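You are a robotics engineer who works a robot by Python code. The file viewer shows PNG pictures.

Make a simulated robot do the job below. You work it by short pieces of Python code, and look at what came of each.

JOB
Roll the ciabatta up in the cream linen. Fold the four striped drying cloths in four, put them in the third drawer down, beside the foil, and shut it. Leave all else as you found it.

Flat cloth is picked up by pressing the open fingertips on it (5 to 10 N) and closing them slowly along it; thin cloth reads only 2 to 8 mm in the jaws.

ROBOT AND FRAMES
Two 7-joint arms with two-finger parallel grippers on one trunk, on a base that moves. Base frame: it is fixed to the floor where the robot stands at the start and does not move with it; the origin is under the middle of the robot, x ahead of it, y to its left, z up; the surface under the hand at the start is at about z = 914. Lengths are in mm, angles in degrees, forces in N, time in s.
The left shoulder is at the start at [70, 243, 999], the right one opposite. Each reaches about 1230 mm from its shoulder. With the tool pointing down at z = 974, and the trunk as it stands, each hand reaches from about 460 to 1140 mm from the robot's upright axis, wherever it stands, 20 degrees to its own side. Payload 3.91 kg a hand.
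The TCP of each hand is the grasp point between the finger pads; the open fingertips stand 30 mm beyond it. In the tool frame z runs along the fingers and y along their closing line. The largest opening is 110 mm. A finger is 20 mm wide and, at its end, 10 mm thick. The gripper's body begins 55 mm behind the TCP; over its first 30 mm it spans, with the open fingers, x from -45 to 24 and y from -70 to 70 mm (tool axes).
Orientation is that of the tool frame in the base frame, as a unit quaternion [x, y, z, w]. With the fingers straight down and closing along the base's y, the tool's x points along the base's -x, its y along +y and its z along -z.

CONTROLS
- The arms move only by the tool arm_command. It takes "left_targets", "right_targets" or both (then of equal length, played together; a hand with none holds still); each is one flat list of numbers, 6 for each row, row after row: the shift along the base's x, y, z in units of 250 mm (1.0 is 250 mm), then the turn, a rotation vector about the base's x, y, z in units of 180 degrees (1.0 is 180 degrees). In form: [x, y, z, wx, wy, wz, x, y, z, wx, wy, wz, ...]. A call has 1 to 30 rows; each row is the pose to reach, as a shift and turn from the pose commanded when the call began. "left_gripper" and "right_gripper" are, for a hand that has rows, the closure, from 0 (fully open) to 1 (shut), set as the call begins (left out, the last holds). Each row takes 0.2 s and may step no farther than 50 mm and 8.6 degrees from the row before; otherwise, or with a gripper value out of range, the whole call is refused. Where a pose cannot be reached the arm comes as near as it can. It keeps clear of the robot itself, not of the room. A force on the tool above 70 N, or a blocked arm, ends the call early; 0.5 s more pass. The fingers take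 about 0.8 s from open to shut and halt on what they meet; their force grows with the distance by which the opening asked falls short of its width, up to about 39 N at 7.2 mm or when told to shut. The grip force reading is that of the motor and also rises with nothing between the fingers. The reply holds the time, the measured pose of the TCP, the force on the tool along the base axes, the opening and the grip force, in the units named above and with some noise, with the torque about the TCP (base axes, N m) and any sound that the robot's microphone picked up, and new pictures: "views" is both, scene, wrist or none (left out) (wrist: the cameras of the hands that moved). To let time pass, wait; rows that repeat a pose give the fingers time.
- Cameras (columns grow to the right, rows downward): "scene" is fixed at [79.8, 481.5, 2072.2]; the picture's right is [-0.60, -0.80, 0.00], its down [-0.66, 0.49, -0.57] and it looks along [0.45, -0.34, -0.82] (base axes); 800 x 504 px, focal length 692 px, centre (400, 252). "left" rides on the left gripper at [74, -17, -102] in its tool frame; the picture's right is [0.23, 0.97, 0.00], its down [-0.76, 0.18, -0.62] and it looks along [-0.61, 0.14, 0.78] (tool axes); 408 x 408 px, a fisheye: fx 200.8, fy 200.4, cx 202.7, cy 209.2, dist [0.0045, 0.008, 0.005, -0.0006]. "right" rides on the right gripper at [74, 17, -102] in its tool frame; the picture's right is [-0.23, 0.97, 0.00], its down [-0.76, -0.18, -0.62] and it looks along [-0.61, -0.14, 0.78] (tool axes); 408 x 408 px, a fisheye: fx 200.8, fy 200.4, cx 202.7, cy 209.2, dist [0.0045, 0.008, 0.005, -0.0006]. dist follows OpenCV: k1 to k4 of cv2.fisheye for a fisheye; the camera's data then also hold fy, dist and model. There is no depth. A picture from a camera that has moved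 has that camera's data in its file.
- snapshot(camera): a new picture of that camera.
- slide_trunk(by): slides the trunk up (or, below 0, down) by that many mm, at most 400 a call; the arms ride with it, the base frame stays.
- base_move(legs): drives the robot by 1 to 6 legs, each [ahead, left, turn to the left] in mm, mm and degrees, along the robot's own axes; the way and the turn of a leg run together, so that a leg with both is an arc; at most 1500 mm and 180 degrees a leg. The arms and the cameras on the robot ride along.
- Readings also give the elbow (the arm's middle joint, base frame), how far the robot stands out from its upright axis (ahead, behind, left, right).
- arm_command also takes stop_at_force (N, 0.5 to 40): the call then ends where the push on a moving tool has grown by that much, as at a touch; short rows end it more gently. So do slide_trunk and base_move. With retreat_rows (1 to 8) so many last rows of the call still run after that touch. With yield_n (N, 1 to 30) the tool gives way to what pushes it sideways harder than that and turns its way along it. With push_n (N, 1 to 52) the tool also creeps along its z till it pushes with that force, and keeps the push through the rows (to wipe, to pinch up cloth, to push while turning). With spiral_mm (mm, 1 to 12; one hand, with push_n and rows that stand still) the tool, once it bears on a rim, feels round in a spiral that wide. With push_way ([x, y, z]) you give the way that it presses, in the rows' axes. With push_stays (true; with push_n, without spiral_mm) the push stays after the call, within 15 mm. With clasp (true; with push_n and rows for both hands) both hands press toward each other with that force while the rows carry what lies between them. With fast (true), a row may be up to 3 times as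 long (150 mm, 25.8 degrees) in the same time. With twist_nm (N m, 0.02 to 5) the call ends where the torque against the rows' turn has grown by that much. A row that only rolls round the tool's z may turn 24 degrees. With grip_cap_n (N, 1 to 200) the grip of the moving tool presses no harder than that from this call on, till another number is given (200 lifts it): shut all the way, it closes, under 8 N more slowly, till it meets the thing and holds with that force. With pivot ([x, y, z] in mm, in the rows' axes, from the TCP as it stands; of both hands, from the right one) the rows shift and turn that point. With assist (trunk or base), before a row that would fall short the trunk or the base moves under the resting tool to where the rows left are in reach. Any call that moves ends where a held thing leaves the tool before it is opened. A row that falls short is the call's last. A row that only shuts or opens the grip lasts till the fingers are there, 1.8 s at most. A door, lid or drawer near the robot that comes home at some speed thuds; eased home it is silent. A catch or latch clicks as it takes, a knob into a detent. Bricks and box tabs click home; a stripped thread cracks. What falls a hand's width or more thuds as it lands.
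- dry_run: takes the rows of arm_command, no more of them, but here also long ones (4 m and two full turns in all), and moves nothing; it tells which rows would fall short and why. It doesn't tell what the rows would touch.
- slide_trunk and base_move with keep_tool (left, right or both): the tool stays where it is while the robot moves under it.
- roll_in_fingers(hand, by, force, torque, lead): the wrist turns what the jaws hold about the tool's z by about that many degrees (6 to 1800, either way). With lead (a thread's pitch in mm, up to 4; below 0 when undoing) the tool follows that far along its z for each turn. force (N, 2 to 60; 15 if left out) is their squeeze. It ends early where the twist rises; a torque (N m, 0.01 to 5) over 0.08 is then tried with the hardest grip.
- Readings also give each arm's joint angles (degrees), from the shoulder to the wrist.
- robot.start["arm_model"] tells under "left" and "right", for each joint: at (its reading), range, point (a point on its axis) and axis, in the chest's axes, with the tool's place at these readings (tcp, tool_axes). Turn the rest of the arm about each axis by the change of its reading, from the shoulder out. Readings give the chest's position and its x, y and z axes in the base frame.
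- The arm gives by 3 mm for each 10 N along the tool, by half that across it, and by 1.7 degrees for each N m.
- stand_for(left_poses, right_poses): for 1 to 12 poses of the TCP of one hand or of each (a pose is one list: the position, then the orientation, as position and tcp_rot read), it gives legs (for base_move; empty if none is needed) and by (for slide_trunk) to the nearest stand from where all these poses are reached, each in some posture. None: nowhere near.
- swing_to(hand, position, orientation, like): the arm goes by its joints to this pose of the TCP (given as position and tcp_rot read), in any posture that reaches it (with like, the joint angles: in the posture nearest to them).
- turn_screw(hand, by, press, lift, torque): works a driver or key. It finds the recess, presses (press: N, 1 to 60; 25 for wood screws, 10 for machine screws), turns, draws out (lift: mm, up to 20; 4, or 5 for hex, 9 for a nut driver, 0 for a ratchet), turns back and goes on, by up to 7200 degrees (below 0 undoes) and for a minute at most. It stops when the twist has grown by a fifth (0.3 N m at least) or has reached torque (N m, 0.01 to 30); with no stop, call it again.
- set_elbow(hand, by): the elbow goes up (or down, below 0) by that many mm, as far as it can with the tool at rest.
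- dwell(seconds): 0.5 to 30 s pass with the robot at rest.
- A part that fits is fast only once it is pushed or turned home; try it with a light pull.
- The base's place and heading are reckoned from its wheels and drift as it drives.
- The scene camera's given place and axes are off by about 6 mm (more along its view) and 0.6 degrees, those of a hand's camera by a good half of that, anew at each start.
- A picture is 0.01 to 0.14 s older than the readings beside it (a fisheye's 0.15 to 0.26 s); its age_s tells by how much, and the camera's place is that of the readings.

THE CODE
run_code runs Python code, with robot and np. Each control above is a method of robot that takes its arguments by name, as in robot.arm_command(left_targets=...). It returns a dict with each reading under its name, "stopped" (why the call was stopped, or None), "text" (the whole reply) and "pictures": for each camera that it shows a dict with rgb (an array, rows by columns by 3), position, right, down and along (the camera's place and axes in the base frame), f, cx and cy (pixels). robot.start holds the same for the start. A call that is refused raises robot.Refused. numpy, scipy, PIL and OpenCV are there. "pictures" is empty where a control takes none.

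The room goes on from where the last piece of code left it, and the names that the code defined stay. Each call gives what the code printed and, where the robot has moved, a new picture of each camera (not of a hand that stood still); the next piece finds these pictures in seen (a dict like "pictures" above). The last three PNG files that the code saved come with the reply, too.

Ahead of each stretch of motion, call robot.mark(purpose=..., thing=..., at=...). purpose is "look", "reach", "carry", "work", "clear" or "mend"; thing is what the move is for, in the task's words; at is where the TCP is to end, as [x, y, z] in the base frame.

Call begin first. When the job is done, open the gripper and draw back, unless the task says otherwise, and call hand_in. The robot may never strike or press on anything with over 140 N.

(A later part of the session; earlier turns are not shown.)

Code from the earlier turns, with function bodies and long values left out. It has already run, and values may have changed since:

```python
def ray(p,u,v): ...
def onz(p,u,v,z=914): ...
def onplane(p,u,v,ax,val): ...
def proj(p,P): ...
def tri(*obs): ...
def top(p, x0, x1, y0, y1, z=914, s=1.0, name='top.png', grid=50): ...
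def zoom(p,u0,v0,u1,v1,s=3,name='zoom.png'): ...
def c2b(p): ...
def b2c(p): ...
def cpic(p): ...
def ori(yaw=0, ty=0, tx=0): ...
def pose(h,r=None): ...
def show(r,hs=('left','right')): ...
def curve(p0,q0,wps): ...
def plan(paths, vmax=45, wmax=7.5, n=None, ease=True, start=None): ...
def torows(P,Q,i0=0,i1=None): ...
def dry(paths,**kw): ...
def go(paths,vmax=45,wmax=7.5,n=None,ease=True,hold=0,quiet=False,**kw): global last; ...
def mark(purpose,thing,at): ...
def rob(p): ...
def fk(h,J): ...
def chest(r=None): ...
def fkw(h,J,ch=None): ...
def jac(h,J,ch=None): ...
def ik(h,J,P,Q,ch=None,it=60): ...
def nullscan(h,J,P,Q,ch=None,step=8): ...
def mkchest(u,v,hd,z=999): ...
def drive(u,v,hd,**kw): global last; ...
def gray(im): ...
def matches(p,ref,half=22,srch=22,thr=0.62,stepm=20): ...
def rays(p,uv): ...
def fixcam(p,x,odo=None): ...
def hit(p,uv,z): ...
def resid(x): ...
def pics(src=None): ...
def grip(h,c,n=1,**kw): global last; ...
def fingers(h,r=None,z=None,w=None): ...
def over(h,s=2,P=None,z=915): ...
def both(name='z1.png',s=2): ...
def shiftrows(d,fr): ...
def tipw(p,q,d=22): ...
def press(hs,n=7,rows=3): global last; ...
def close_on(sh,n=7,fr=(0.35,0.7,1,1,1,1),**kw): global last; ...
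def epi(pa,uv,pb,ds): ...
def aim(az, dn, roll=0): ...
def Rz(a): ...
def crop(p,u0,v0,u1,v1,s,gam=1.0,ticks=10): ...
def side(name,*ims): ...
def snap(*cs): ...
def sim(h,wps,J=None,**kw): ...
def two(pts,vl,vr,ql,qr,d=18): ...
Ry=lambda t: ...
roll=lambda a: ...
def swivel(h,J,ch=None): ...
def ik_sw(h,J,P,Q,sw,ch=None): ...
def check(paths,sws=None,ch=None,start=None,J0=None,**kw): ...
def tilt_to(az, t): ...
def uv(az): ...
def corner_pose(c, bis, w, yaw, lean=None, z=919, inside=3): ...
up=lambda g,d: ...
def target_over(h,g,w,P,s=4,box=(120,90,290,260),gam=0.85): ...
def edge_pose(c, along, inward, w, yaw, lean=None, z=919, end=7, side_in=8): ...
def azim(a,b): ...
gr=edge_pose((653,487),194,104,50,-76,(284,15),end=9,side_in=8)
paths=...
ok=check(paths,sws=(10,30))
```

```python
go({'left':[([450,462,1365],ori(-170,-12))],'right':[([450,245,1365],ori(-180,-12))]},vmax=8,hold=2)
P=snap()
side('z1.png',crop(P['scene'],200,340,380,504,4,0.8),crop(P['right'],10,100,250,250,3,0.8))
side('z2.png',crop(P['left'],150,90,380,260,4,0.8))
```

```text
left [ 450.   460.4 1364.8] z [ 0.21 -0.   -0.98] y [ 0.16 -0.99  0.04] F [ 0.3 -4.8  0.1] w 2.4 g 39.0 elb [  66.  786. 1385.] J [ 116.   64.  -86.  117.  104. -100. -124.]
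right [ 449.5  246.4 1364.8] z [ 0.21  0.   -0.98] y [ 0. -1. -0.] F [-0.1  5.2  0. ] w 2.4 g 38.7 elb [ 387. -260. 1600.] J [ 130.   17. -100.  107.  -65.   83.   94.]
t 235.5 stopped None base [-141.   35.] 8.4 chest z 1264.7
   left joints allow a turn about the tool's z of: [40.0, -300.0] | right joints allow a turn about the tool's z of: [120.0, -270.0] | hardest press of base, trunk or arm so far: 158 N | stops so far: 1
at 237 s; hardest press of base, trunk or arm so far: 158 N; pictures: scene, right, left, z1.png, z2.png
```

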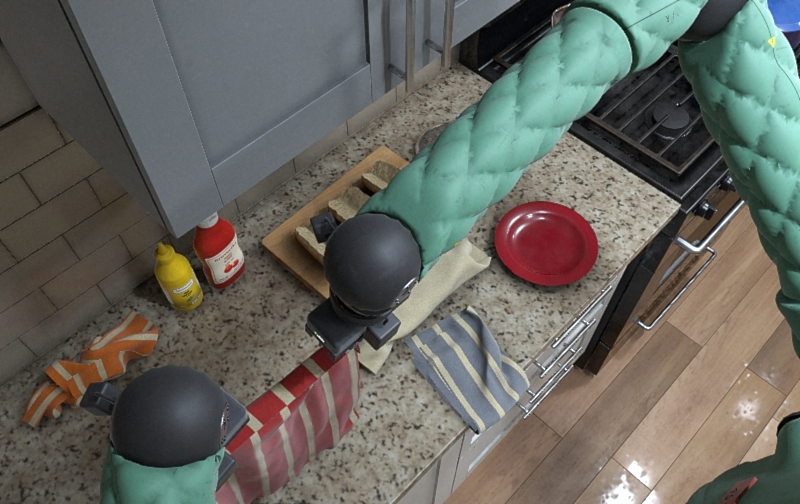

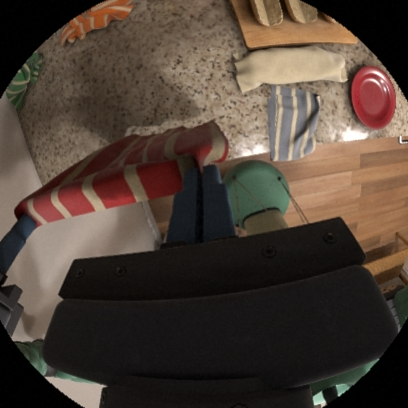

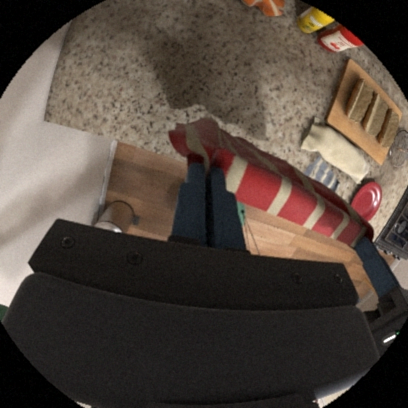

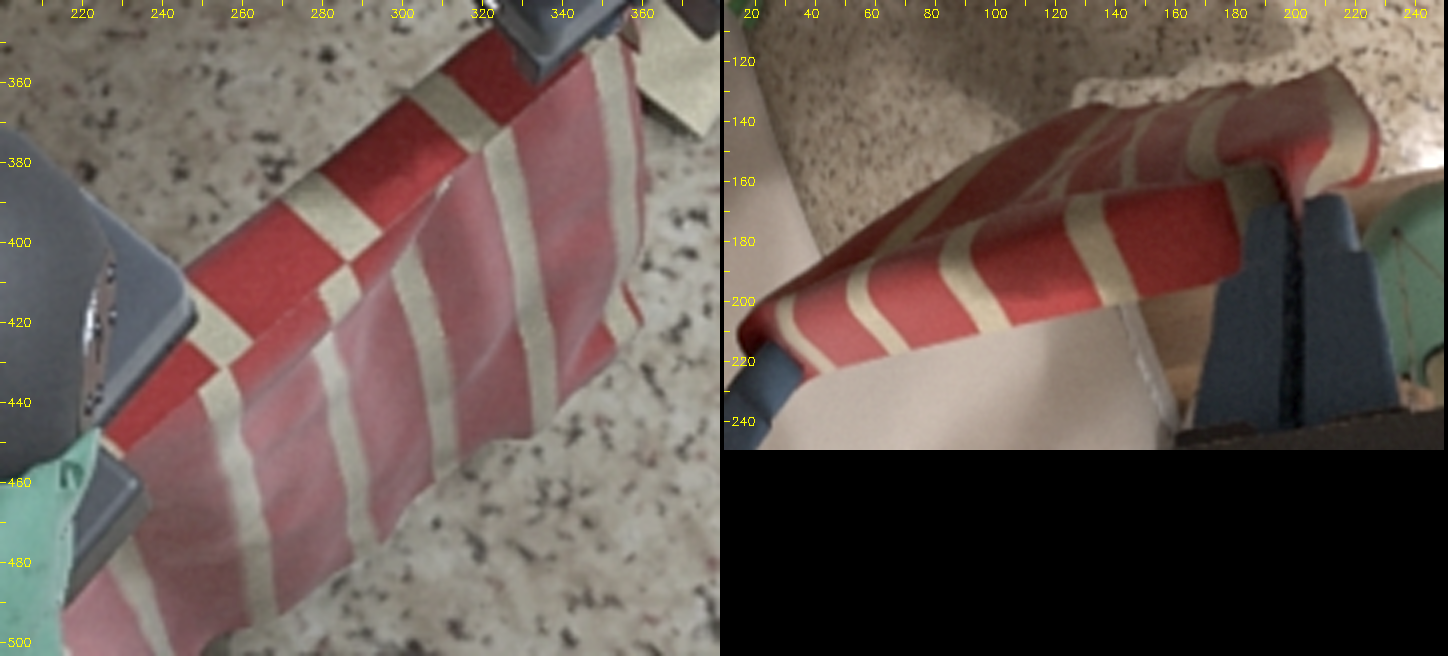

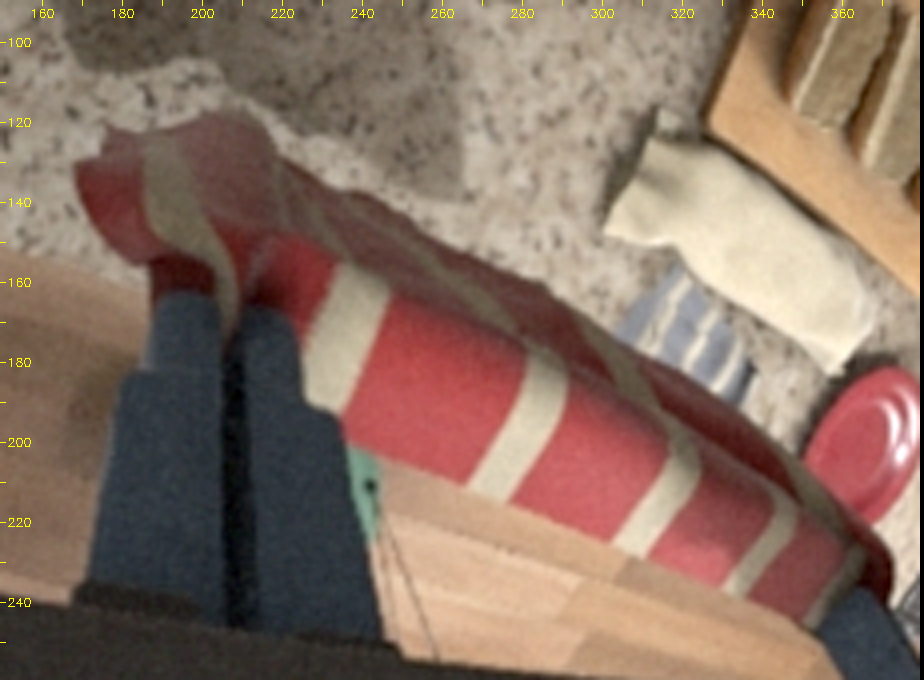

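```python
ql=ori(-170);qr=ori(-180)
paths=two([(412,1305,-12),(430,1245,-12),(560,1115,-10),(690,1015,-10),(760,988,-10)],458,249,ql,qr,22)
ok=check(paths)
mark('work','red striped cloth',paths['left'][-1][0])
if ok: go(paths,vmax=28)
P=snap()
side('z1.png',top(P['left'],350,800,330,560,z=916,s=1.8,name=None),top(P['scene'],350,800,150,540,z=916,s=1.8,name=None),top(P['right'],350,800,150,380,z=916,s=1.8,name=None))
```

```text
left sw -7 end [  79.   41.  -80.   80.   76.  -83. -140.] J6 [-100.  -83.] J7 [-140. -121.] elb vmax 806 zmin 1190 []
right sw 30 end [ 103.    9. -119.   74.  -79.   65.   70.] J6 [65. 83.] J7 [ 70. 100.] elb vmax -164 zmin 1368 []
left [ 755.4  458.4 1009.7] z [ 0.18  0.   -0.98] y [ 0.17 -0.98  0.03] F [ 0.  -1.9  0.3] w 2.4 g 38.7 elb [ 266.  681. 1269.] J [  91.   42.  -98.   82.   86.  -74. -137.]
right [ 755.7  247.1 1009.6] z [ 0.17 -0.   -0.99] y [-0. -1.  0.] F [-0.1  2.  -0.2] w 2.4 g 38.4 elb [ 498. -183. 1367.] J [ 102.   10. -117.   76.  -82.   66.   72.]
t 241.8 stopped None base [-141.   35.] 8.4 chest z 1265.5
   left joints allow a turn about the tool's z of: [30.0, -310.0] | right joints allow a turn about the tool's z of: [100.0, -240.0] | hardest press of base, trunk or arm so far: 158 N | stops so far: 1
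at 242 s; hardest press of base, trunk or arm so far: 158 N; pictures: scene, right, left, z1.png
```

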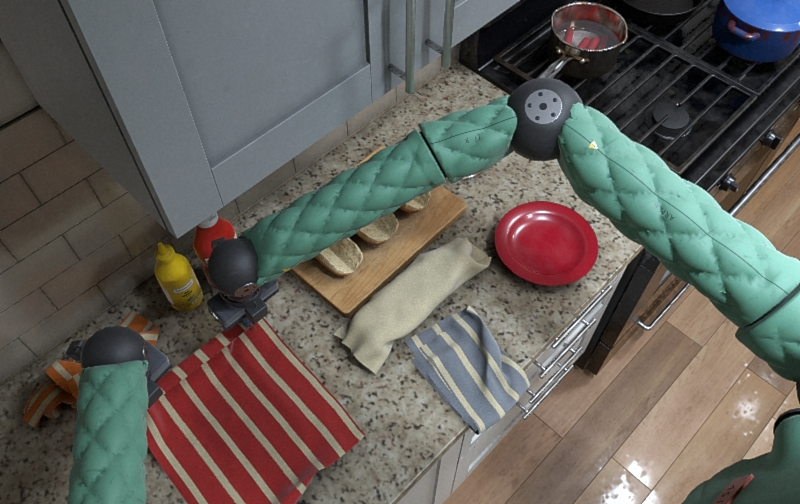

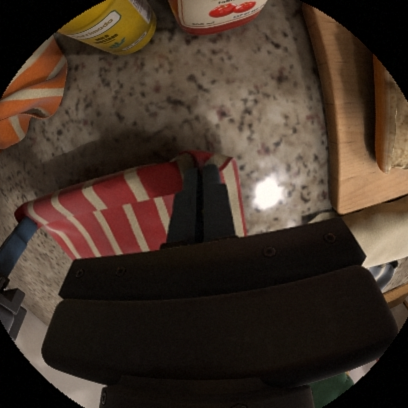

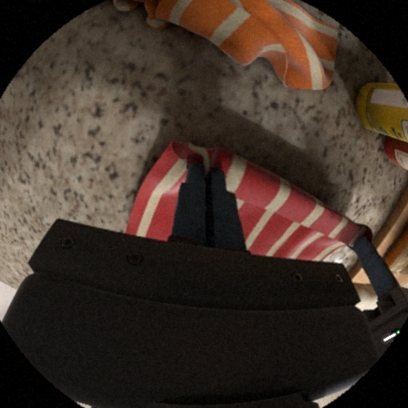

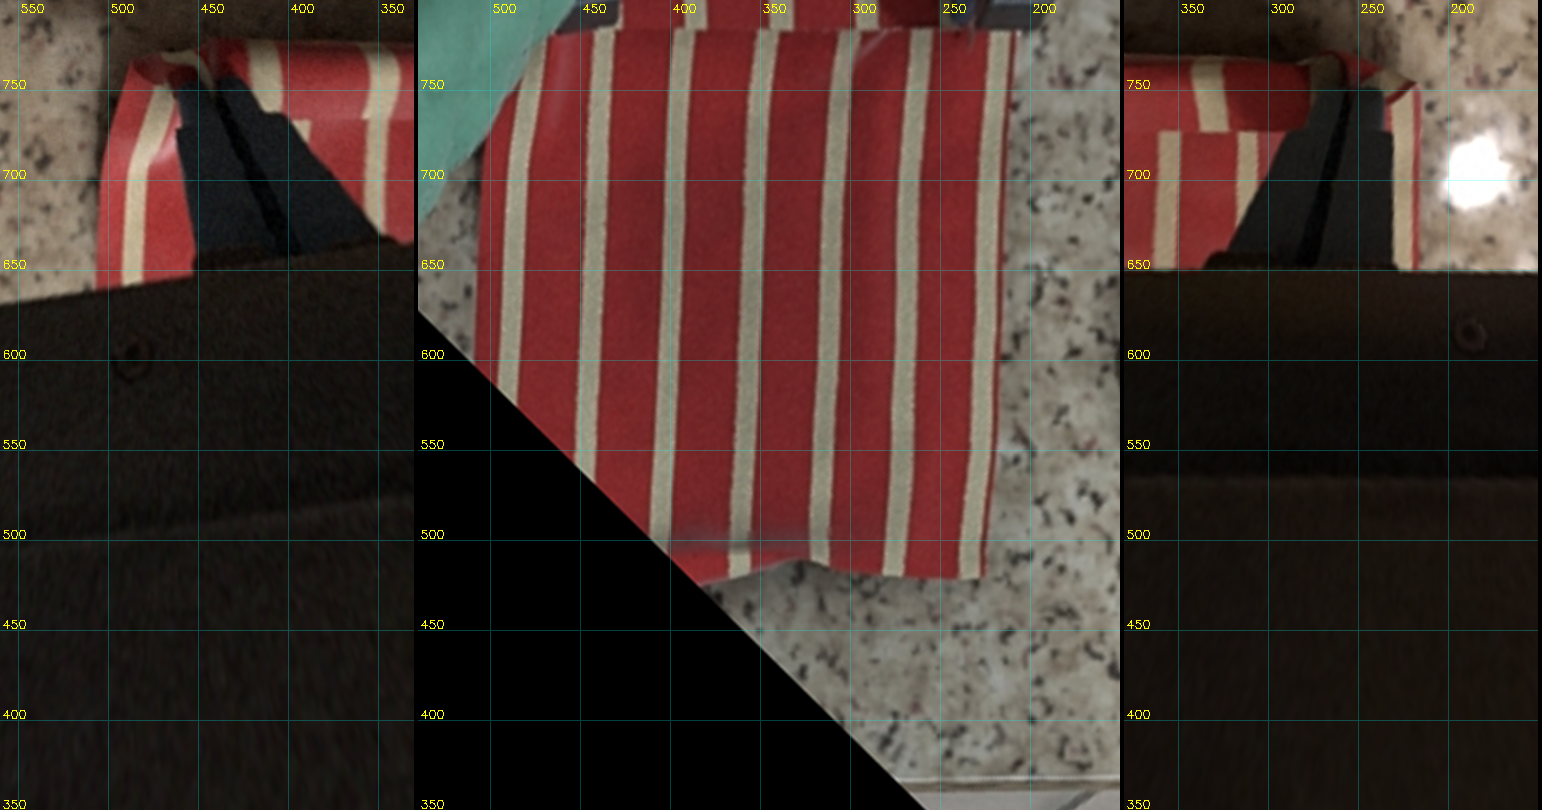

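```python
side('z1.png',crop(P['scene'],250,410,380,504,8,0.8))
side('z2.png',crop(P['scene'],135,300,290,440,6,0.8))
```

```text
at 242 s; hardest press of base, trunk or arm so far: 158 N; pictures: z1.png, z2.png
```

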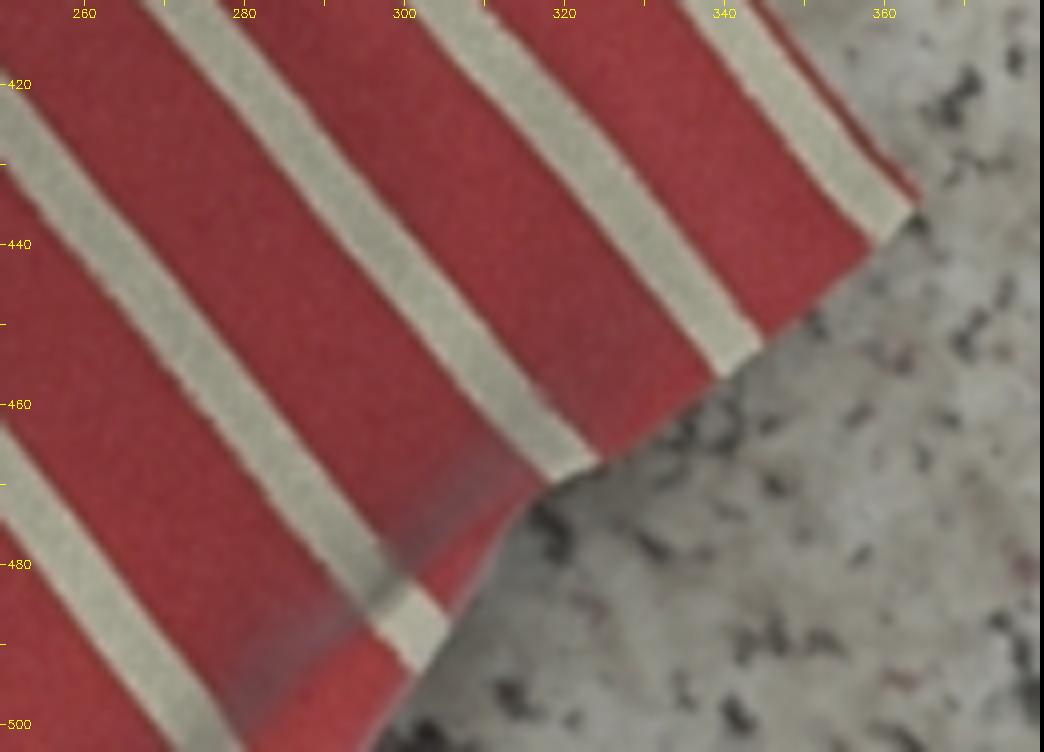

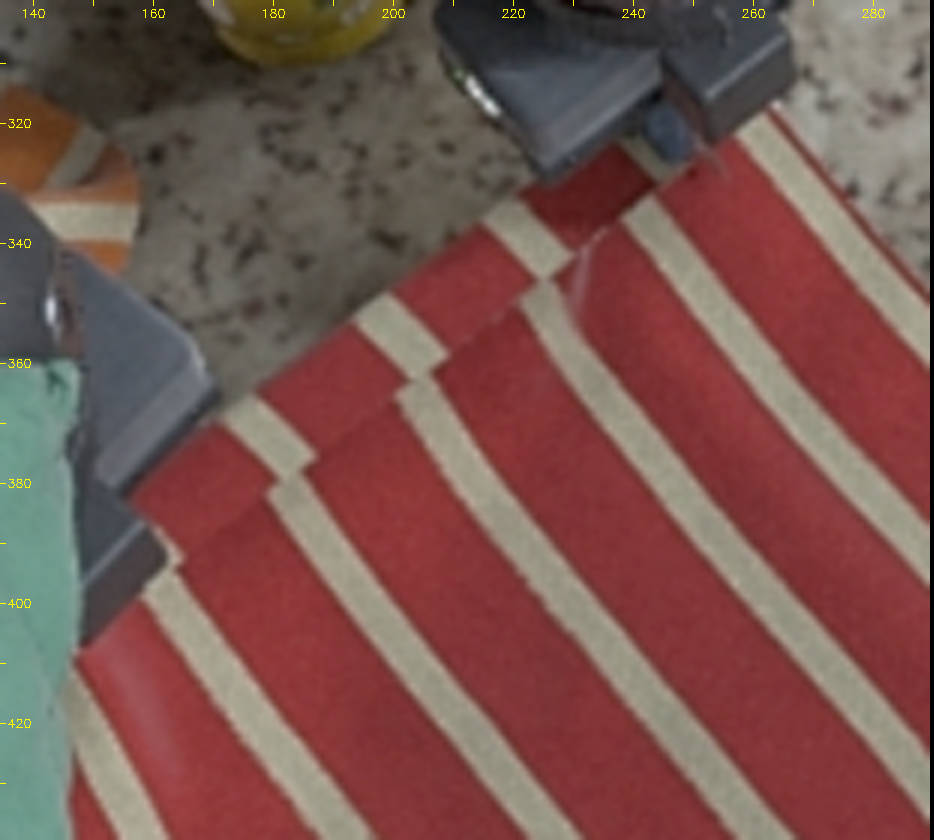

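```python
paths=two([(725,1050,-5),(660,1095,0),(600,1085,3)],464,256,ql,qr,22)
ok=check(paths)
mark('work','red striped cloth',paths['left'][-1][0])
if ok: go(paths,vmax=25)
P=snap()
side('z1.png',top(P['left'],380,720,200,580,z=916,s=2,name=None),top(P['right'],380,720,200,580,z=916,s=2,name=None))
```

```text
left sw 6 end [ 100.   52. -100.   99.   97.  -89. -132.] J6 [-89. -74.] J7 [-138. -132.] elb vmax 742 zmin 1261 []
right sw 27 end [ 110.   14. -113.   91.  -67.   73.   78.] J6 [67. 74.] J7 [70. 78.] elb vmax -173 zmin 1357 []
left [ 602.8  466.  1106.3] z [-0.05  0.   -1.  ] y [ 0.18 -0.98 -0.01] F [0.  0.  0.4] w 2.4 g 38.8 elb [ 185.  741. 1313.] J [  99.   53.  -97.  100.   96.  -91. -131.]
right [ 601.4  257.4 1106.2] z [-0.05 -0.   -1.  ] y [ 0. -1.  0.] F [0.1 0.4 0.2] w 2.4 g 38.5 elb [ 482. -220. 1427.] J [ 109.   14. -110.   92.  -69.   75.   80.]
t 244.9 stopped None base [-141.   35.] 8.4 chest z 1264.1
   left joints allow a turn about the tool's z of: [40.0, -300.0] | right joints allow a turn about the tool's z of: [120.0, -250.0] | hardest press of base, trunk or arm so far: 158 N | stops so far: 1
at 245 s; hardest press of base, trunk or arm so far: 158 N; pictures: scene, right, left, z1.png
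```

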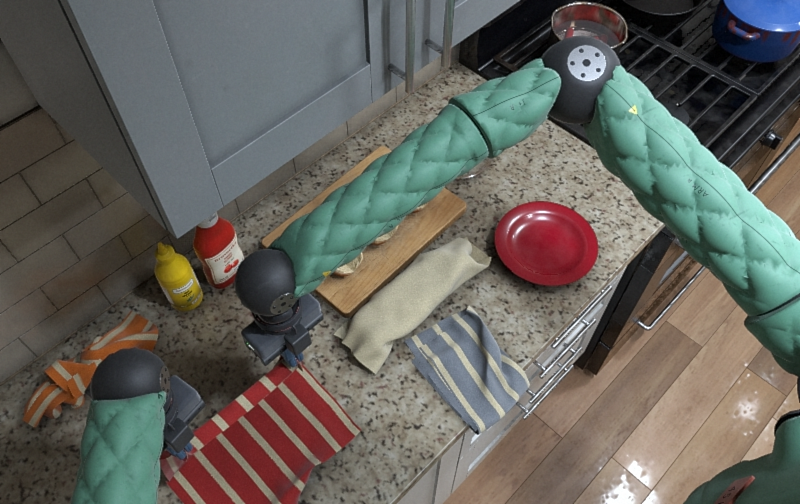

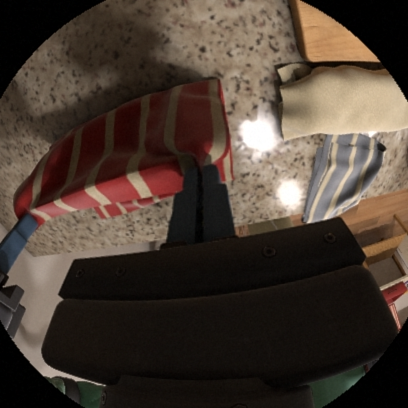

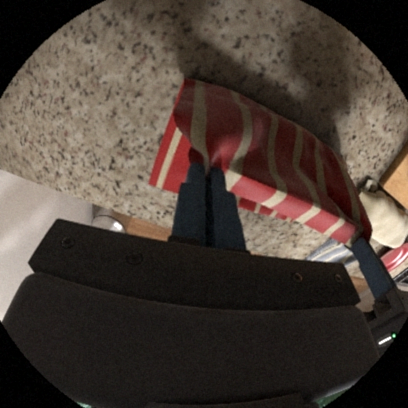

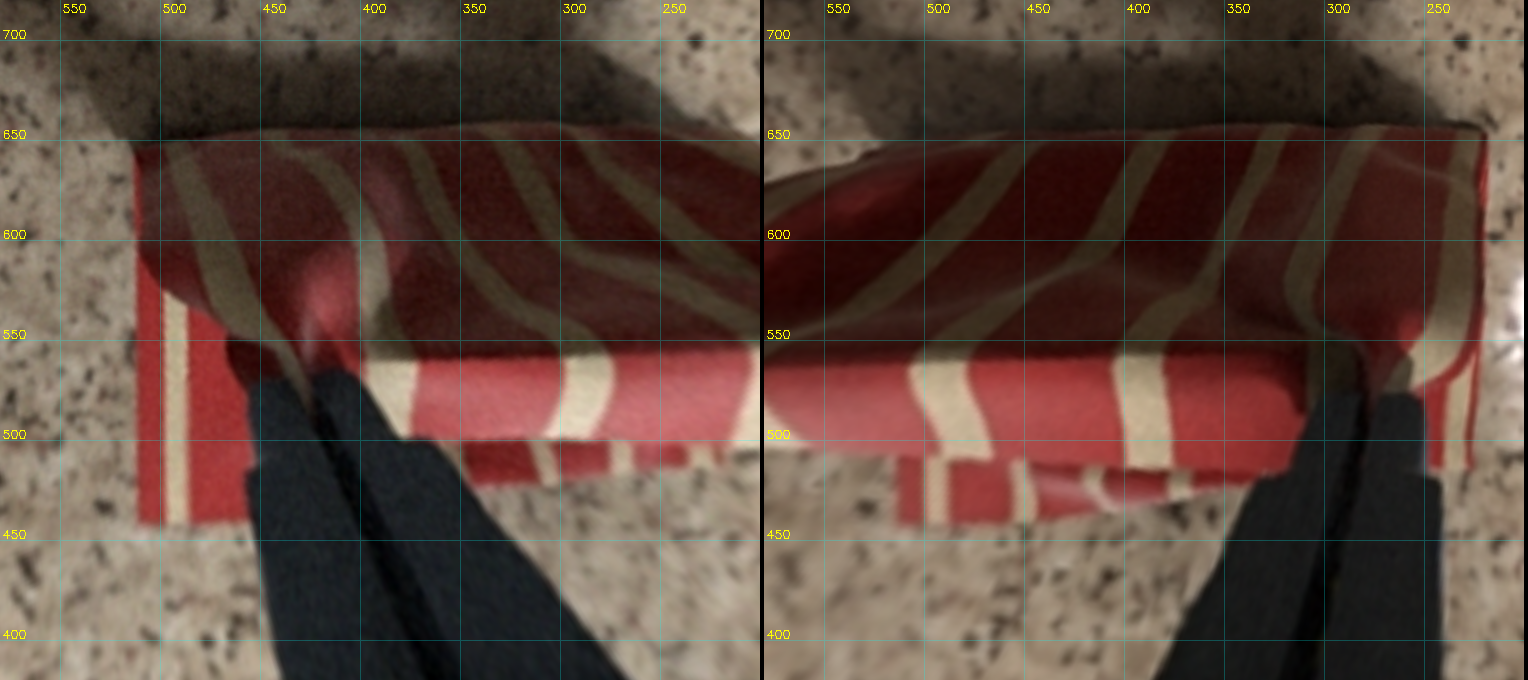

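```python
paths=two([(520,1200,-4),(440,1320,-10),(405,1352,-12)],462,254,ql,qr,22)
ok=check(paths)
mark('mend','red striped cloth',paths['left'][-1][0])
if ok:
    go(paths,vmax=26,hold=3,quiet=True)
    paths=two([(440,1315,-12),(490,1265,-10),(590,1150,-6),(690,1070,-3),(715,1050,-3)],462,254,ql,qr,22)
    if check(paths): go(paths,vmax=22)
P=snap()
side('z1.png',top(P['scene'],380,800,180,580,z=916,s=2,name=None),crop(P['scene'],250,410,390,504,5,0.8))
```

```text
left sw 4 end [ 143.   65. -115.  121.  111.  -91. -125.] J6 [-92. -91.] J7 [-132. -125.] elb vmax 788 zmin 1308 []
right sw 24 end [126.  17. -93. 110. -67.  88. 100.] J6 [75. 88.] J7 [ 79. 100.] elb vmax -211 zmin 1420 []
left sw -9 end [  82.   43.  -79.   83.   82.  -93. -139.] J6 [-102.  -93.] J7 [-139. -122.] elb vmax 800 zmin 1217 []
right sw 32 end [ 108.    9. -119.   77.  -68.   69.   68.] J6 [69. 82.] J7 [68. 97.] elb vmax -169 zmin 1417 []
left [ 714.4  461.8 1071.7] z [ 0.06  0.   -1.  ] y [ 0.17 -0.98  0.01] F [0.  0.2 0.4] w 2.4 g 39.6 elb [ 250.  694. 1299.] J [  95.   44.  -97.   86.   92.  -84. -137.]
right [ 714.3  254.4 1071.4] z [ 0.06 -0.   -1.  ] y [-0. -1.  0.] F [0.2 0.2 0.2] w 2.4 g 38.2 elb [ 492. -195. 1391.] J [ 105.   12. -112.   79.  -75.   73.   71.]
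t 255.1 stopped None base [-141.   35.] 8.4 chest z 1264.7
   left joints allow a turn about the tool's z of: [30.0, -310.0] | right joints allow a turn about the tool's z of: [120.0, -240.0] | hardest press of base, trunk or arm so far: 158 N | stops so far: 1
at 255 s; hardest press of base, trunk or arm so far: 158 N; pictures: scene, right, left, z1.png
```

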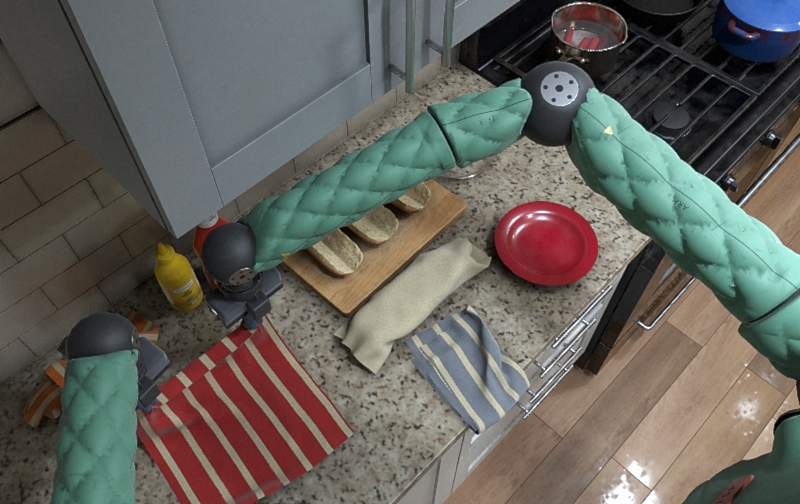

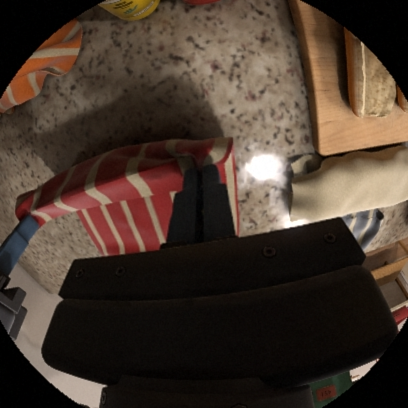

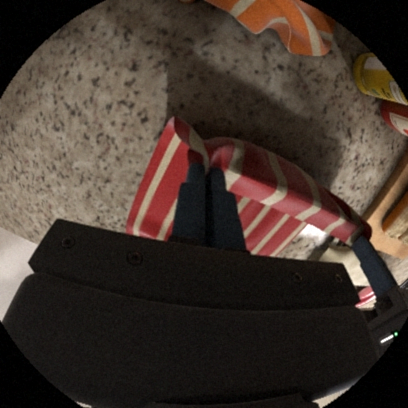

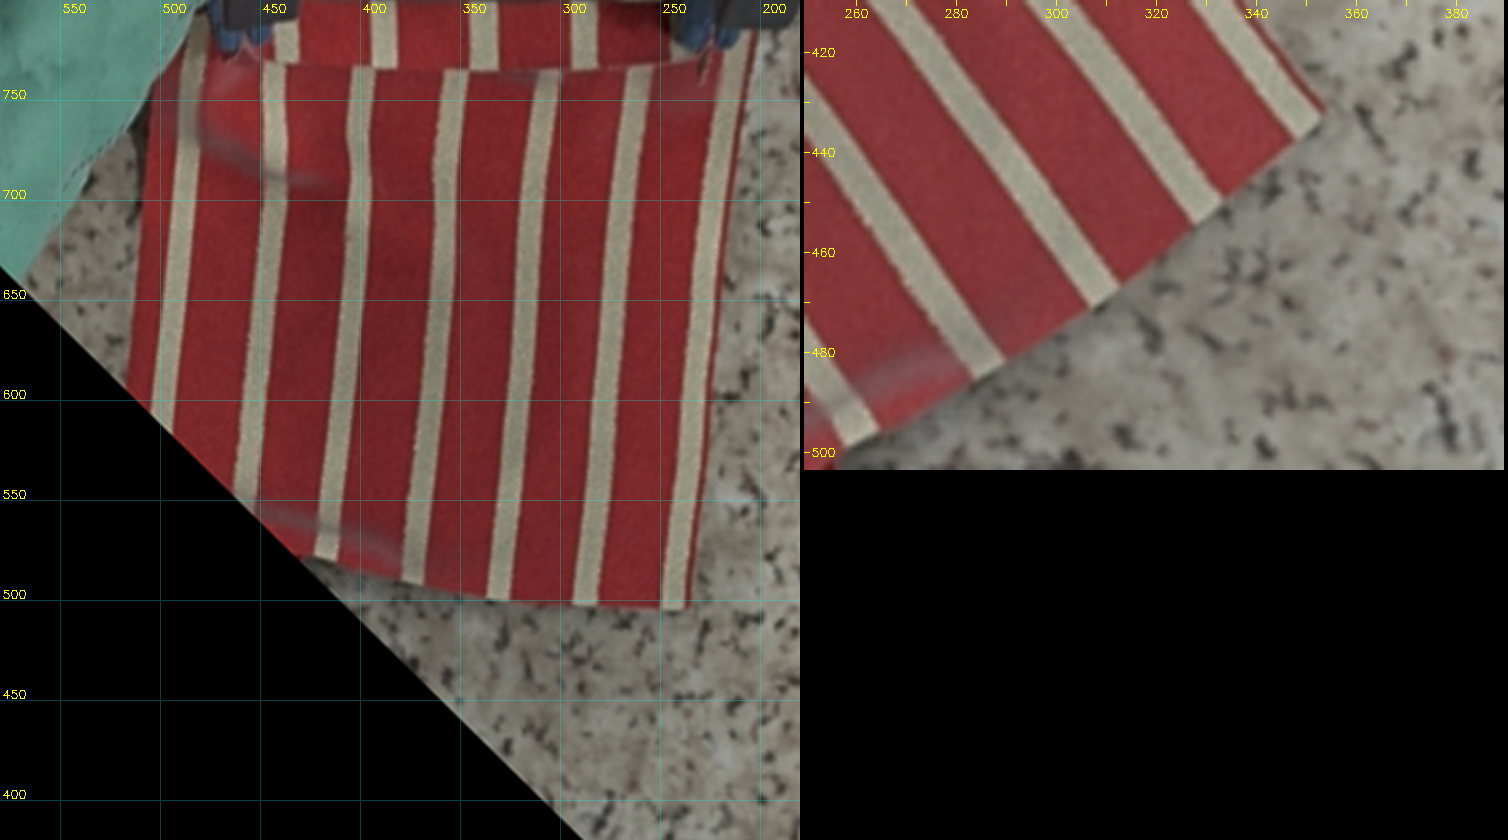

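```python
paths=two([(680,1090,0),(625,1090,3)],470,262,ql,qr,22)
mark('work','red striped cloth',paths['left'][-1][0])
if check(paths): go(paths,vmax=22)
P=snap()
side('z1.png',top(P['left'],420,740,200,580,z=916,s=2,name=None),top(P['right'],420,740,200,580,z=916,s=2,name=None))
side('z2.png',crop(P['left'],130,140,330,240,4,0.8),crop(P['right'],70,150,250,240,4,0.8))
```

```text
left sw 5 end [  99.   50.  -98.   95.   97.  -91. -134.] J6 [-91. -83.] J7 [-138. -134.] elb vmax 732 zmin 1292 []
right sw 24 end [ 108.   13. -111.   87.  -68.   76.   76.] J6 [73. 76.] J7 [70. 76.] elb vmax -186 zmin 1383 []
left [ 625.2  470.2 1112.4] z [-0.05 -0.   -1.  ] y [ 0.17 -0.99 -0.01] F [0.  0.3 0.6] w 2.4 g 38.5 elb [ 199.  732. 1315.] J [  98.   51.  -96.   96.   97.  -92. -134.]
right [ 625.4  261.6 1112.4] z [-0.05 -0.   -1.  ] y [-0. -1.  0.] F [-0.2  0.3  0.2] w 2.4 g 38.3 elb [ 484. -213. 1420.] J [ 108.   14. -110.   88.  -69.   76.   77.]
t 257.8 stopped None base [-141.   35.] 8.4 chest z 1264.6
   left joints allow a turn about the tool's z of: [30.0, -310.0] | right joints allow a turn about the tool's z of: [120.0, -250.0] | hardest press of base, trunk or arm so far: 158 N | stops so far: 1
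at 258 s; hardest press of base, trunk or arm so far: 158 N; pictures: scene, right, left, z1.png, z2.png
```

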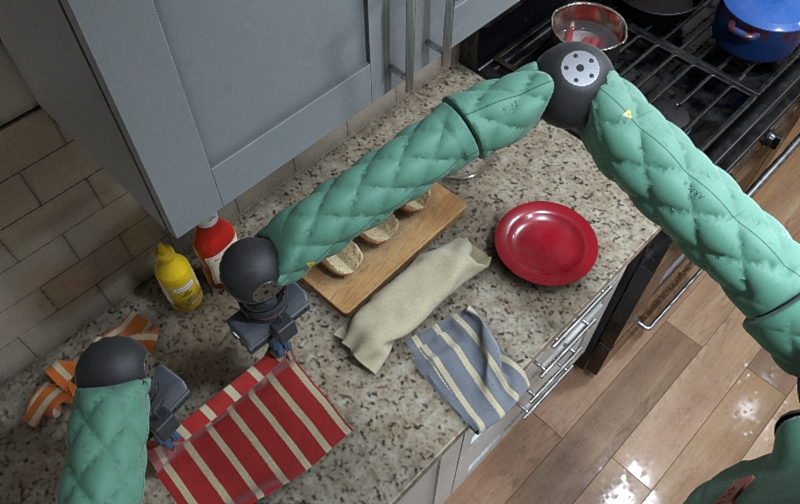

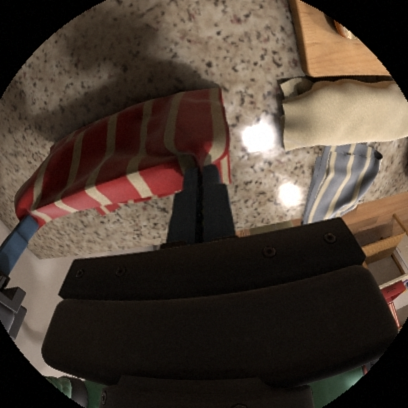

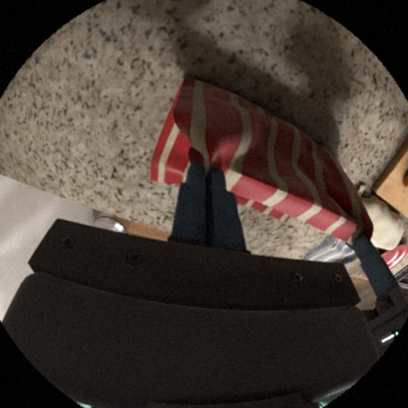

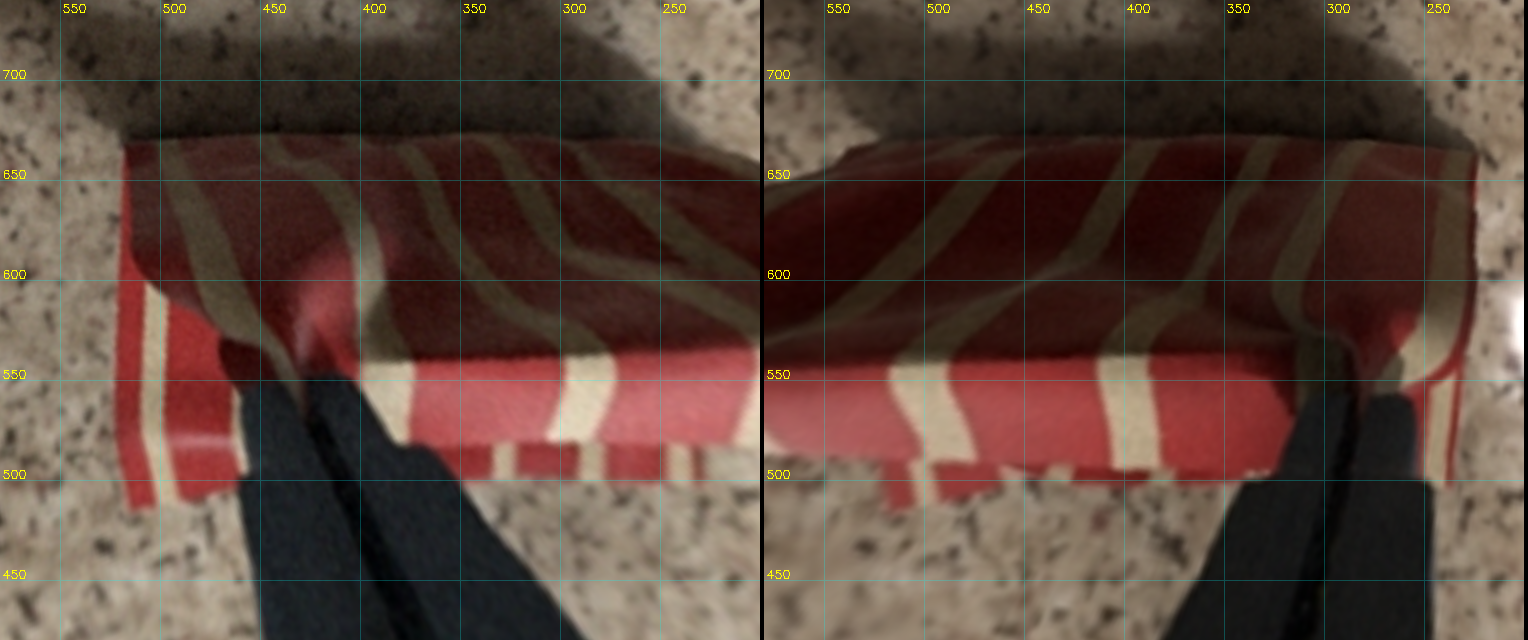

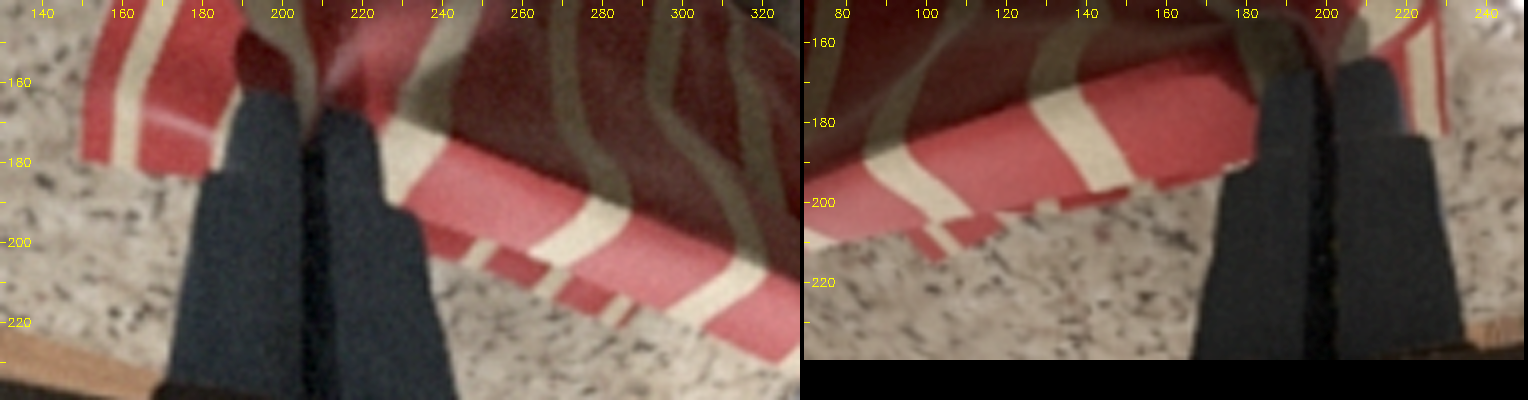

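```python
paths=two([(565,1060,-3),(522,1000,-8),(506,955,-10),(505,930,-10)],483,276,ql,qr,22)
mark('work','red striped cloth',paths['left'][-1][0])
if check(paths): go(paths,vmax=20)
P=snap()
side('z1.png',top(P['left'],420,740,200,580,z=918,s=2,name=None),top(P['right'],420,740,200,580,z=918,s=2,name=None))
```

```text
left sw 4 end [  81.   65.  -94.  116.   74.  -74. -125.] J6 [-91. -74.] J7 [-134. -125.] elb vmax 798 zmin 1220 []
right sw 23 end [ 100.   11. -115.  105.  -96.   67.  104.] J6 [67. 77.] J7 [ 76. 104.] elb vmax -178 zmin 1346 []
left [501.8 483.  951.2] z [ 0.17 -0.   -0.99] y [ 0.17 -0.98  0.03] F [0.2 0.1 0.8] w 2.4 g 39.1 elb [  84.  793. 1250.] J [  88.   65. -102.  117.   75.  -71. -123.]
right [501.4 276.1 951.5] z [ 0.17  0.   -0.99] y [-0. -1. -0.] F [-0.2 -0.1 -0.1] w 2.4 g 38.1 elb [ 490. -161. 1397.] J [ 106.    8. -121.  106.  -92.   61.  105.]
t 261.5 stopped None base [-141.   35.] 8.4 chest z 1265.0
   left joints allow a turn about the tool's z of: [50.0, -300.0] | right joints allow a turn about the tool's z of: [70.0, -270.0] | hardest press of base, trunk or arm so far: 158 N | stops so far: 1
at 262 s; hardest press of base, trunk or arm so far: 158 N; pictures: scene, right, left, z1.png
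```

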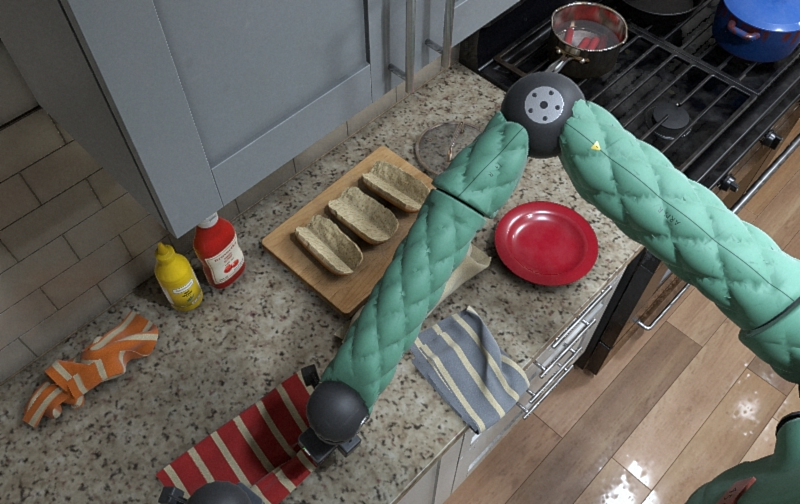

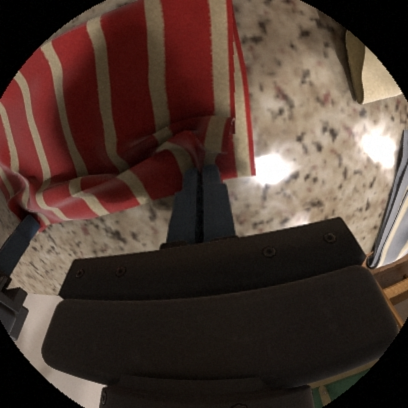

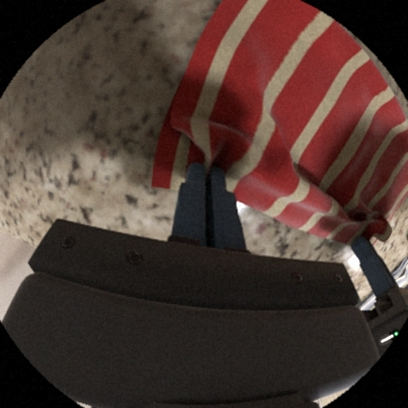

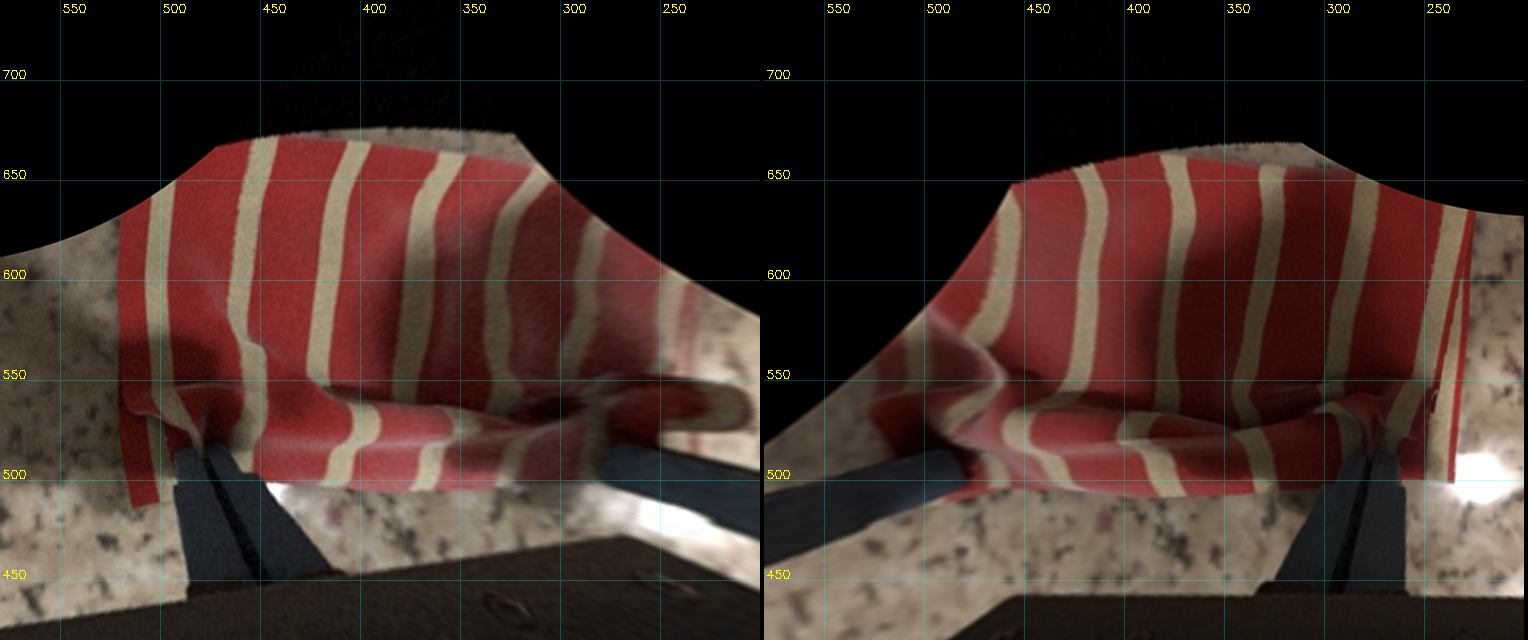

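```python
mark('work','red striped cloth',[502,495,948])
press(['left','right'],3,rows=3)
fr=(0.3,0.65,1,1)
last=robot.arm_command(left_targets=shiftrows([-3,16,0],fr),right_targets=shiftrows([-3,-16,0],fr),left_gripper=0.6,right_gripper=0.6,push_n=2.5,push_way=[0,0,-1]); show(last)
mark('clear','red striped cloth',[520,500,1060])
paths={'left':[([495,499,990],ori(-170,-10)),([500,490,1070],ori(-150,-5))],'right':[([495,260,990],ori(-180,-10)),([560,230,1070],ori(-180,0))]}
if check(paths): go(paths,vmax=25)
P=snap()
side('z1.png',top(P['left'],420,740,200,580,z=918,s=2,name=None),top(P['right'],420,740,200,580,z=918,s=2,name=None))
```

```text
left [501.3 483.1 949.3] z [ 0.17 -0.   -0.99] y [ 0.17 -0.98  0.03] F [0.1 0.1 0.9] w 2.4 g 38.8 elb [  84.  793. 1250.] J [  88.   65. -102.  117.   75.  -71. -123.]
right [501.8 276.1 950. ] z [ 0.17  0.   -0.99] y [-0.01 -1.   -0.  ] F [ 0.6 -0.2  2.9] w 2.4 g 38.8 elb [ 491. -162. 1396.] J [ 106.    8. -121.  106.  -92.   61.  105.]
t 262.3 stopped None base [-141.   35.] 8.4 chest z 1265.1
   left joints allow a turn about the tool's z of: [50.0, -300.0] | right joints allow a turn about the tool's z of: [70.0, -270.0] | hardest press of base, trunk or arm so far: 158 N | stops so far: 1
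left [498.1 498.7 949.3] z [ 0.18  0.   -0.98] y [ 0.17 -0.98  0.03] F [0.3 0.3 0.7] w 43.5 g 0.1 elb [  72.  798. 1249.] J [  88.   66. -102.  117.   75.  -71. -125.]
right [498.5 260.2 949.4] z [ 0.17 -0.   -0.99] y [-0. -1.  0.] F [-0.4  0.4  0. ] w 44.5 g 0.0 elb [ 491. -175. 1398.] J [ 106.   10. -121.  108.  -93.   61.  106.]
t 263.4 stopped None base [-141.   35.] 8.4 chest z 1265.0
   left joints allow a turn about the tool's z of: [40.0, -300.0] | right joints allow a turn about the tool's z of: [70.0, -270.0] | hardest press of base, trunk or arm so far: 158 N | stops so far: 1
left sw 7 end [ 102.   64. -105.  115.   89.  -80. -107.] J6 [-80. -71.] J7 [-126. -107.] elb vmax 803 zmin 1244 []
right sw 31 end [ 113.   15. -118.  100.  -70.   66.   84.] J6 [60. 66.] J7 [ 84. 105.] elb vmax -169 zmin 1393 []
left [ 499.9  490.8 1069.7] z [ 0.08 -0.   -1.  ] y [ 0.5  -0.86  0.05] F [0.3 0.5 0.6] w 43.5 g 0.1 elb [  80.  795. 1286.] J [  96.   66.  -97.  116.   88.  -84. -107.]
right [ 560.3  229.7 1069.8] z [ 0.  0. -1.] y [ 0.01 -1.   -0.  ] F [ 0.3 -0.6 -0.1] w 44.5 g 0.1 elb [ 480. -246. 1429.] J [ 110.   17. -114.  101.  -75.   70.   86.]
t 265.4 stopped None base [-141.   35.] 8.4 chest z 1264.2
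   left joints allow a turn about the tool's z of: [60.0, -280.0] | right joints allow a turn about the tool's z of: [110.0, -260.0] | hardest press of base, trunk or arm so far: 158 N | stops so far: 1
at 265 s; hardest press of base, trunk or arm so far: 158 N; pictures: scene, right, left, z1.png
```

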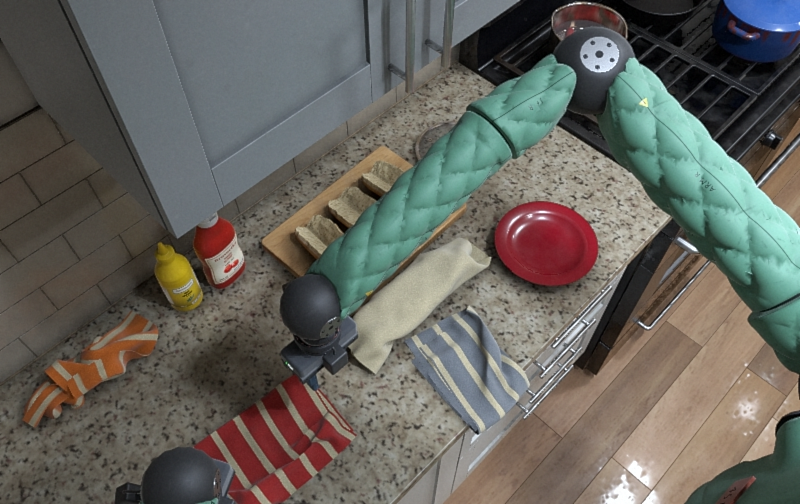

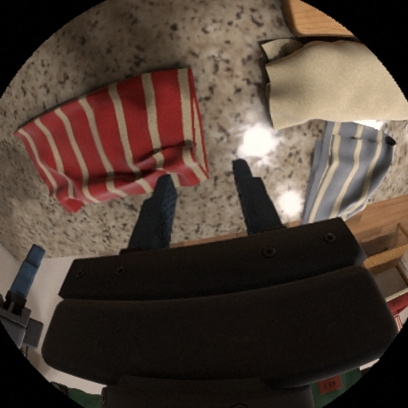

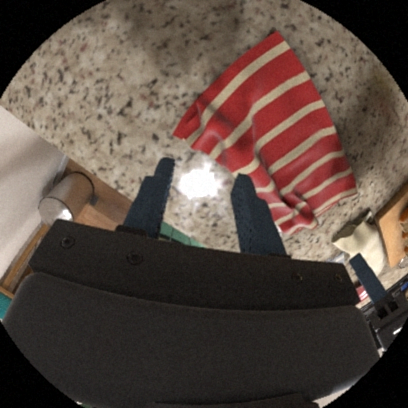

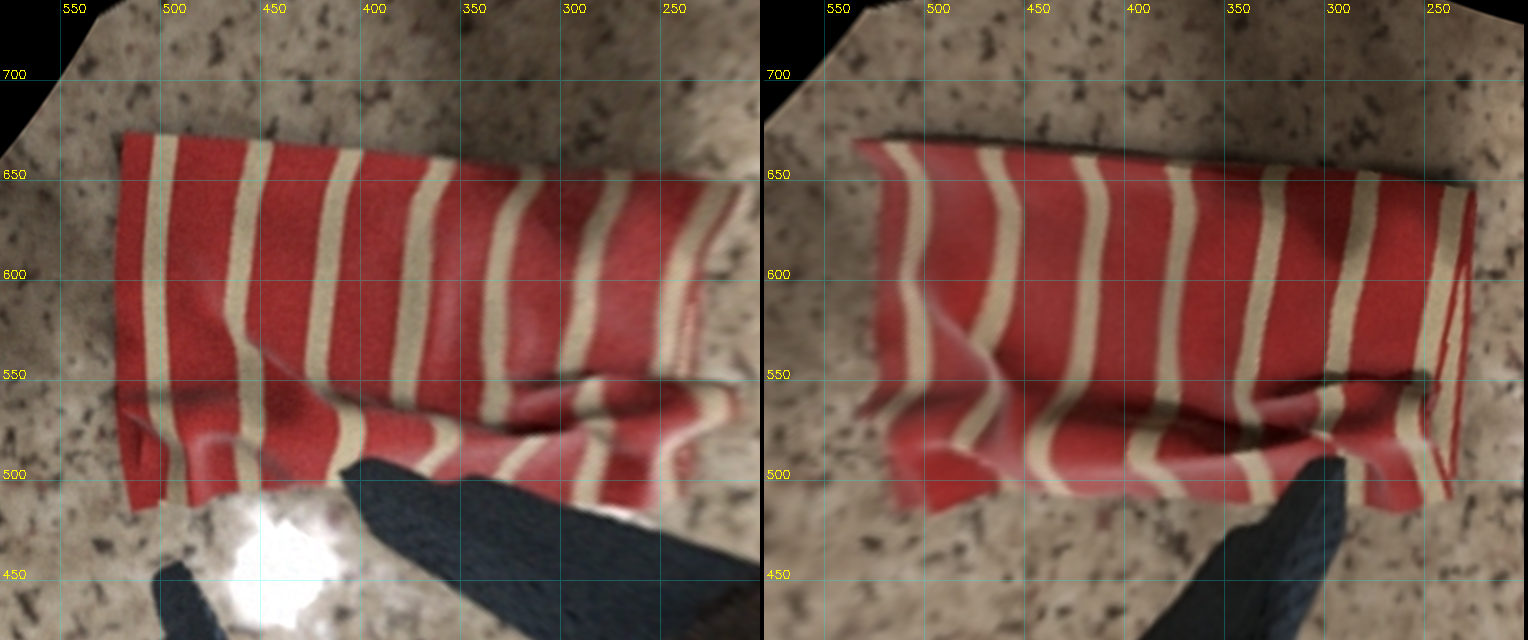

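```python
side('z1.png',crop(P['scene'],270,365,370,504,7,0.8),crop(P['right'],140,60,230,200,7,0.8))
side('z2.png',crop(P['left'],165,20,370,245,5,0.8))
```

```text
at 265 s; hardest press of base, trunk or arm so far: 158 N; pictures: z1.png, z2.png
```

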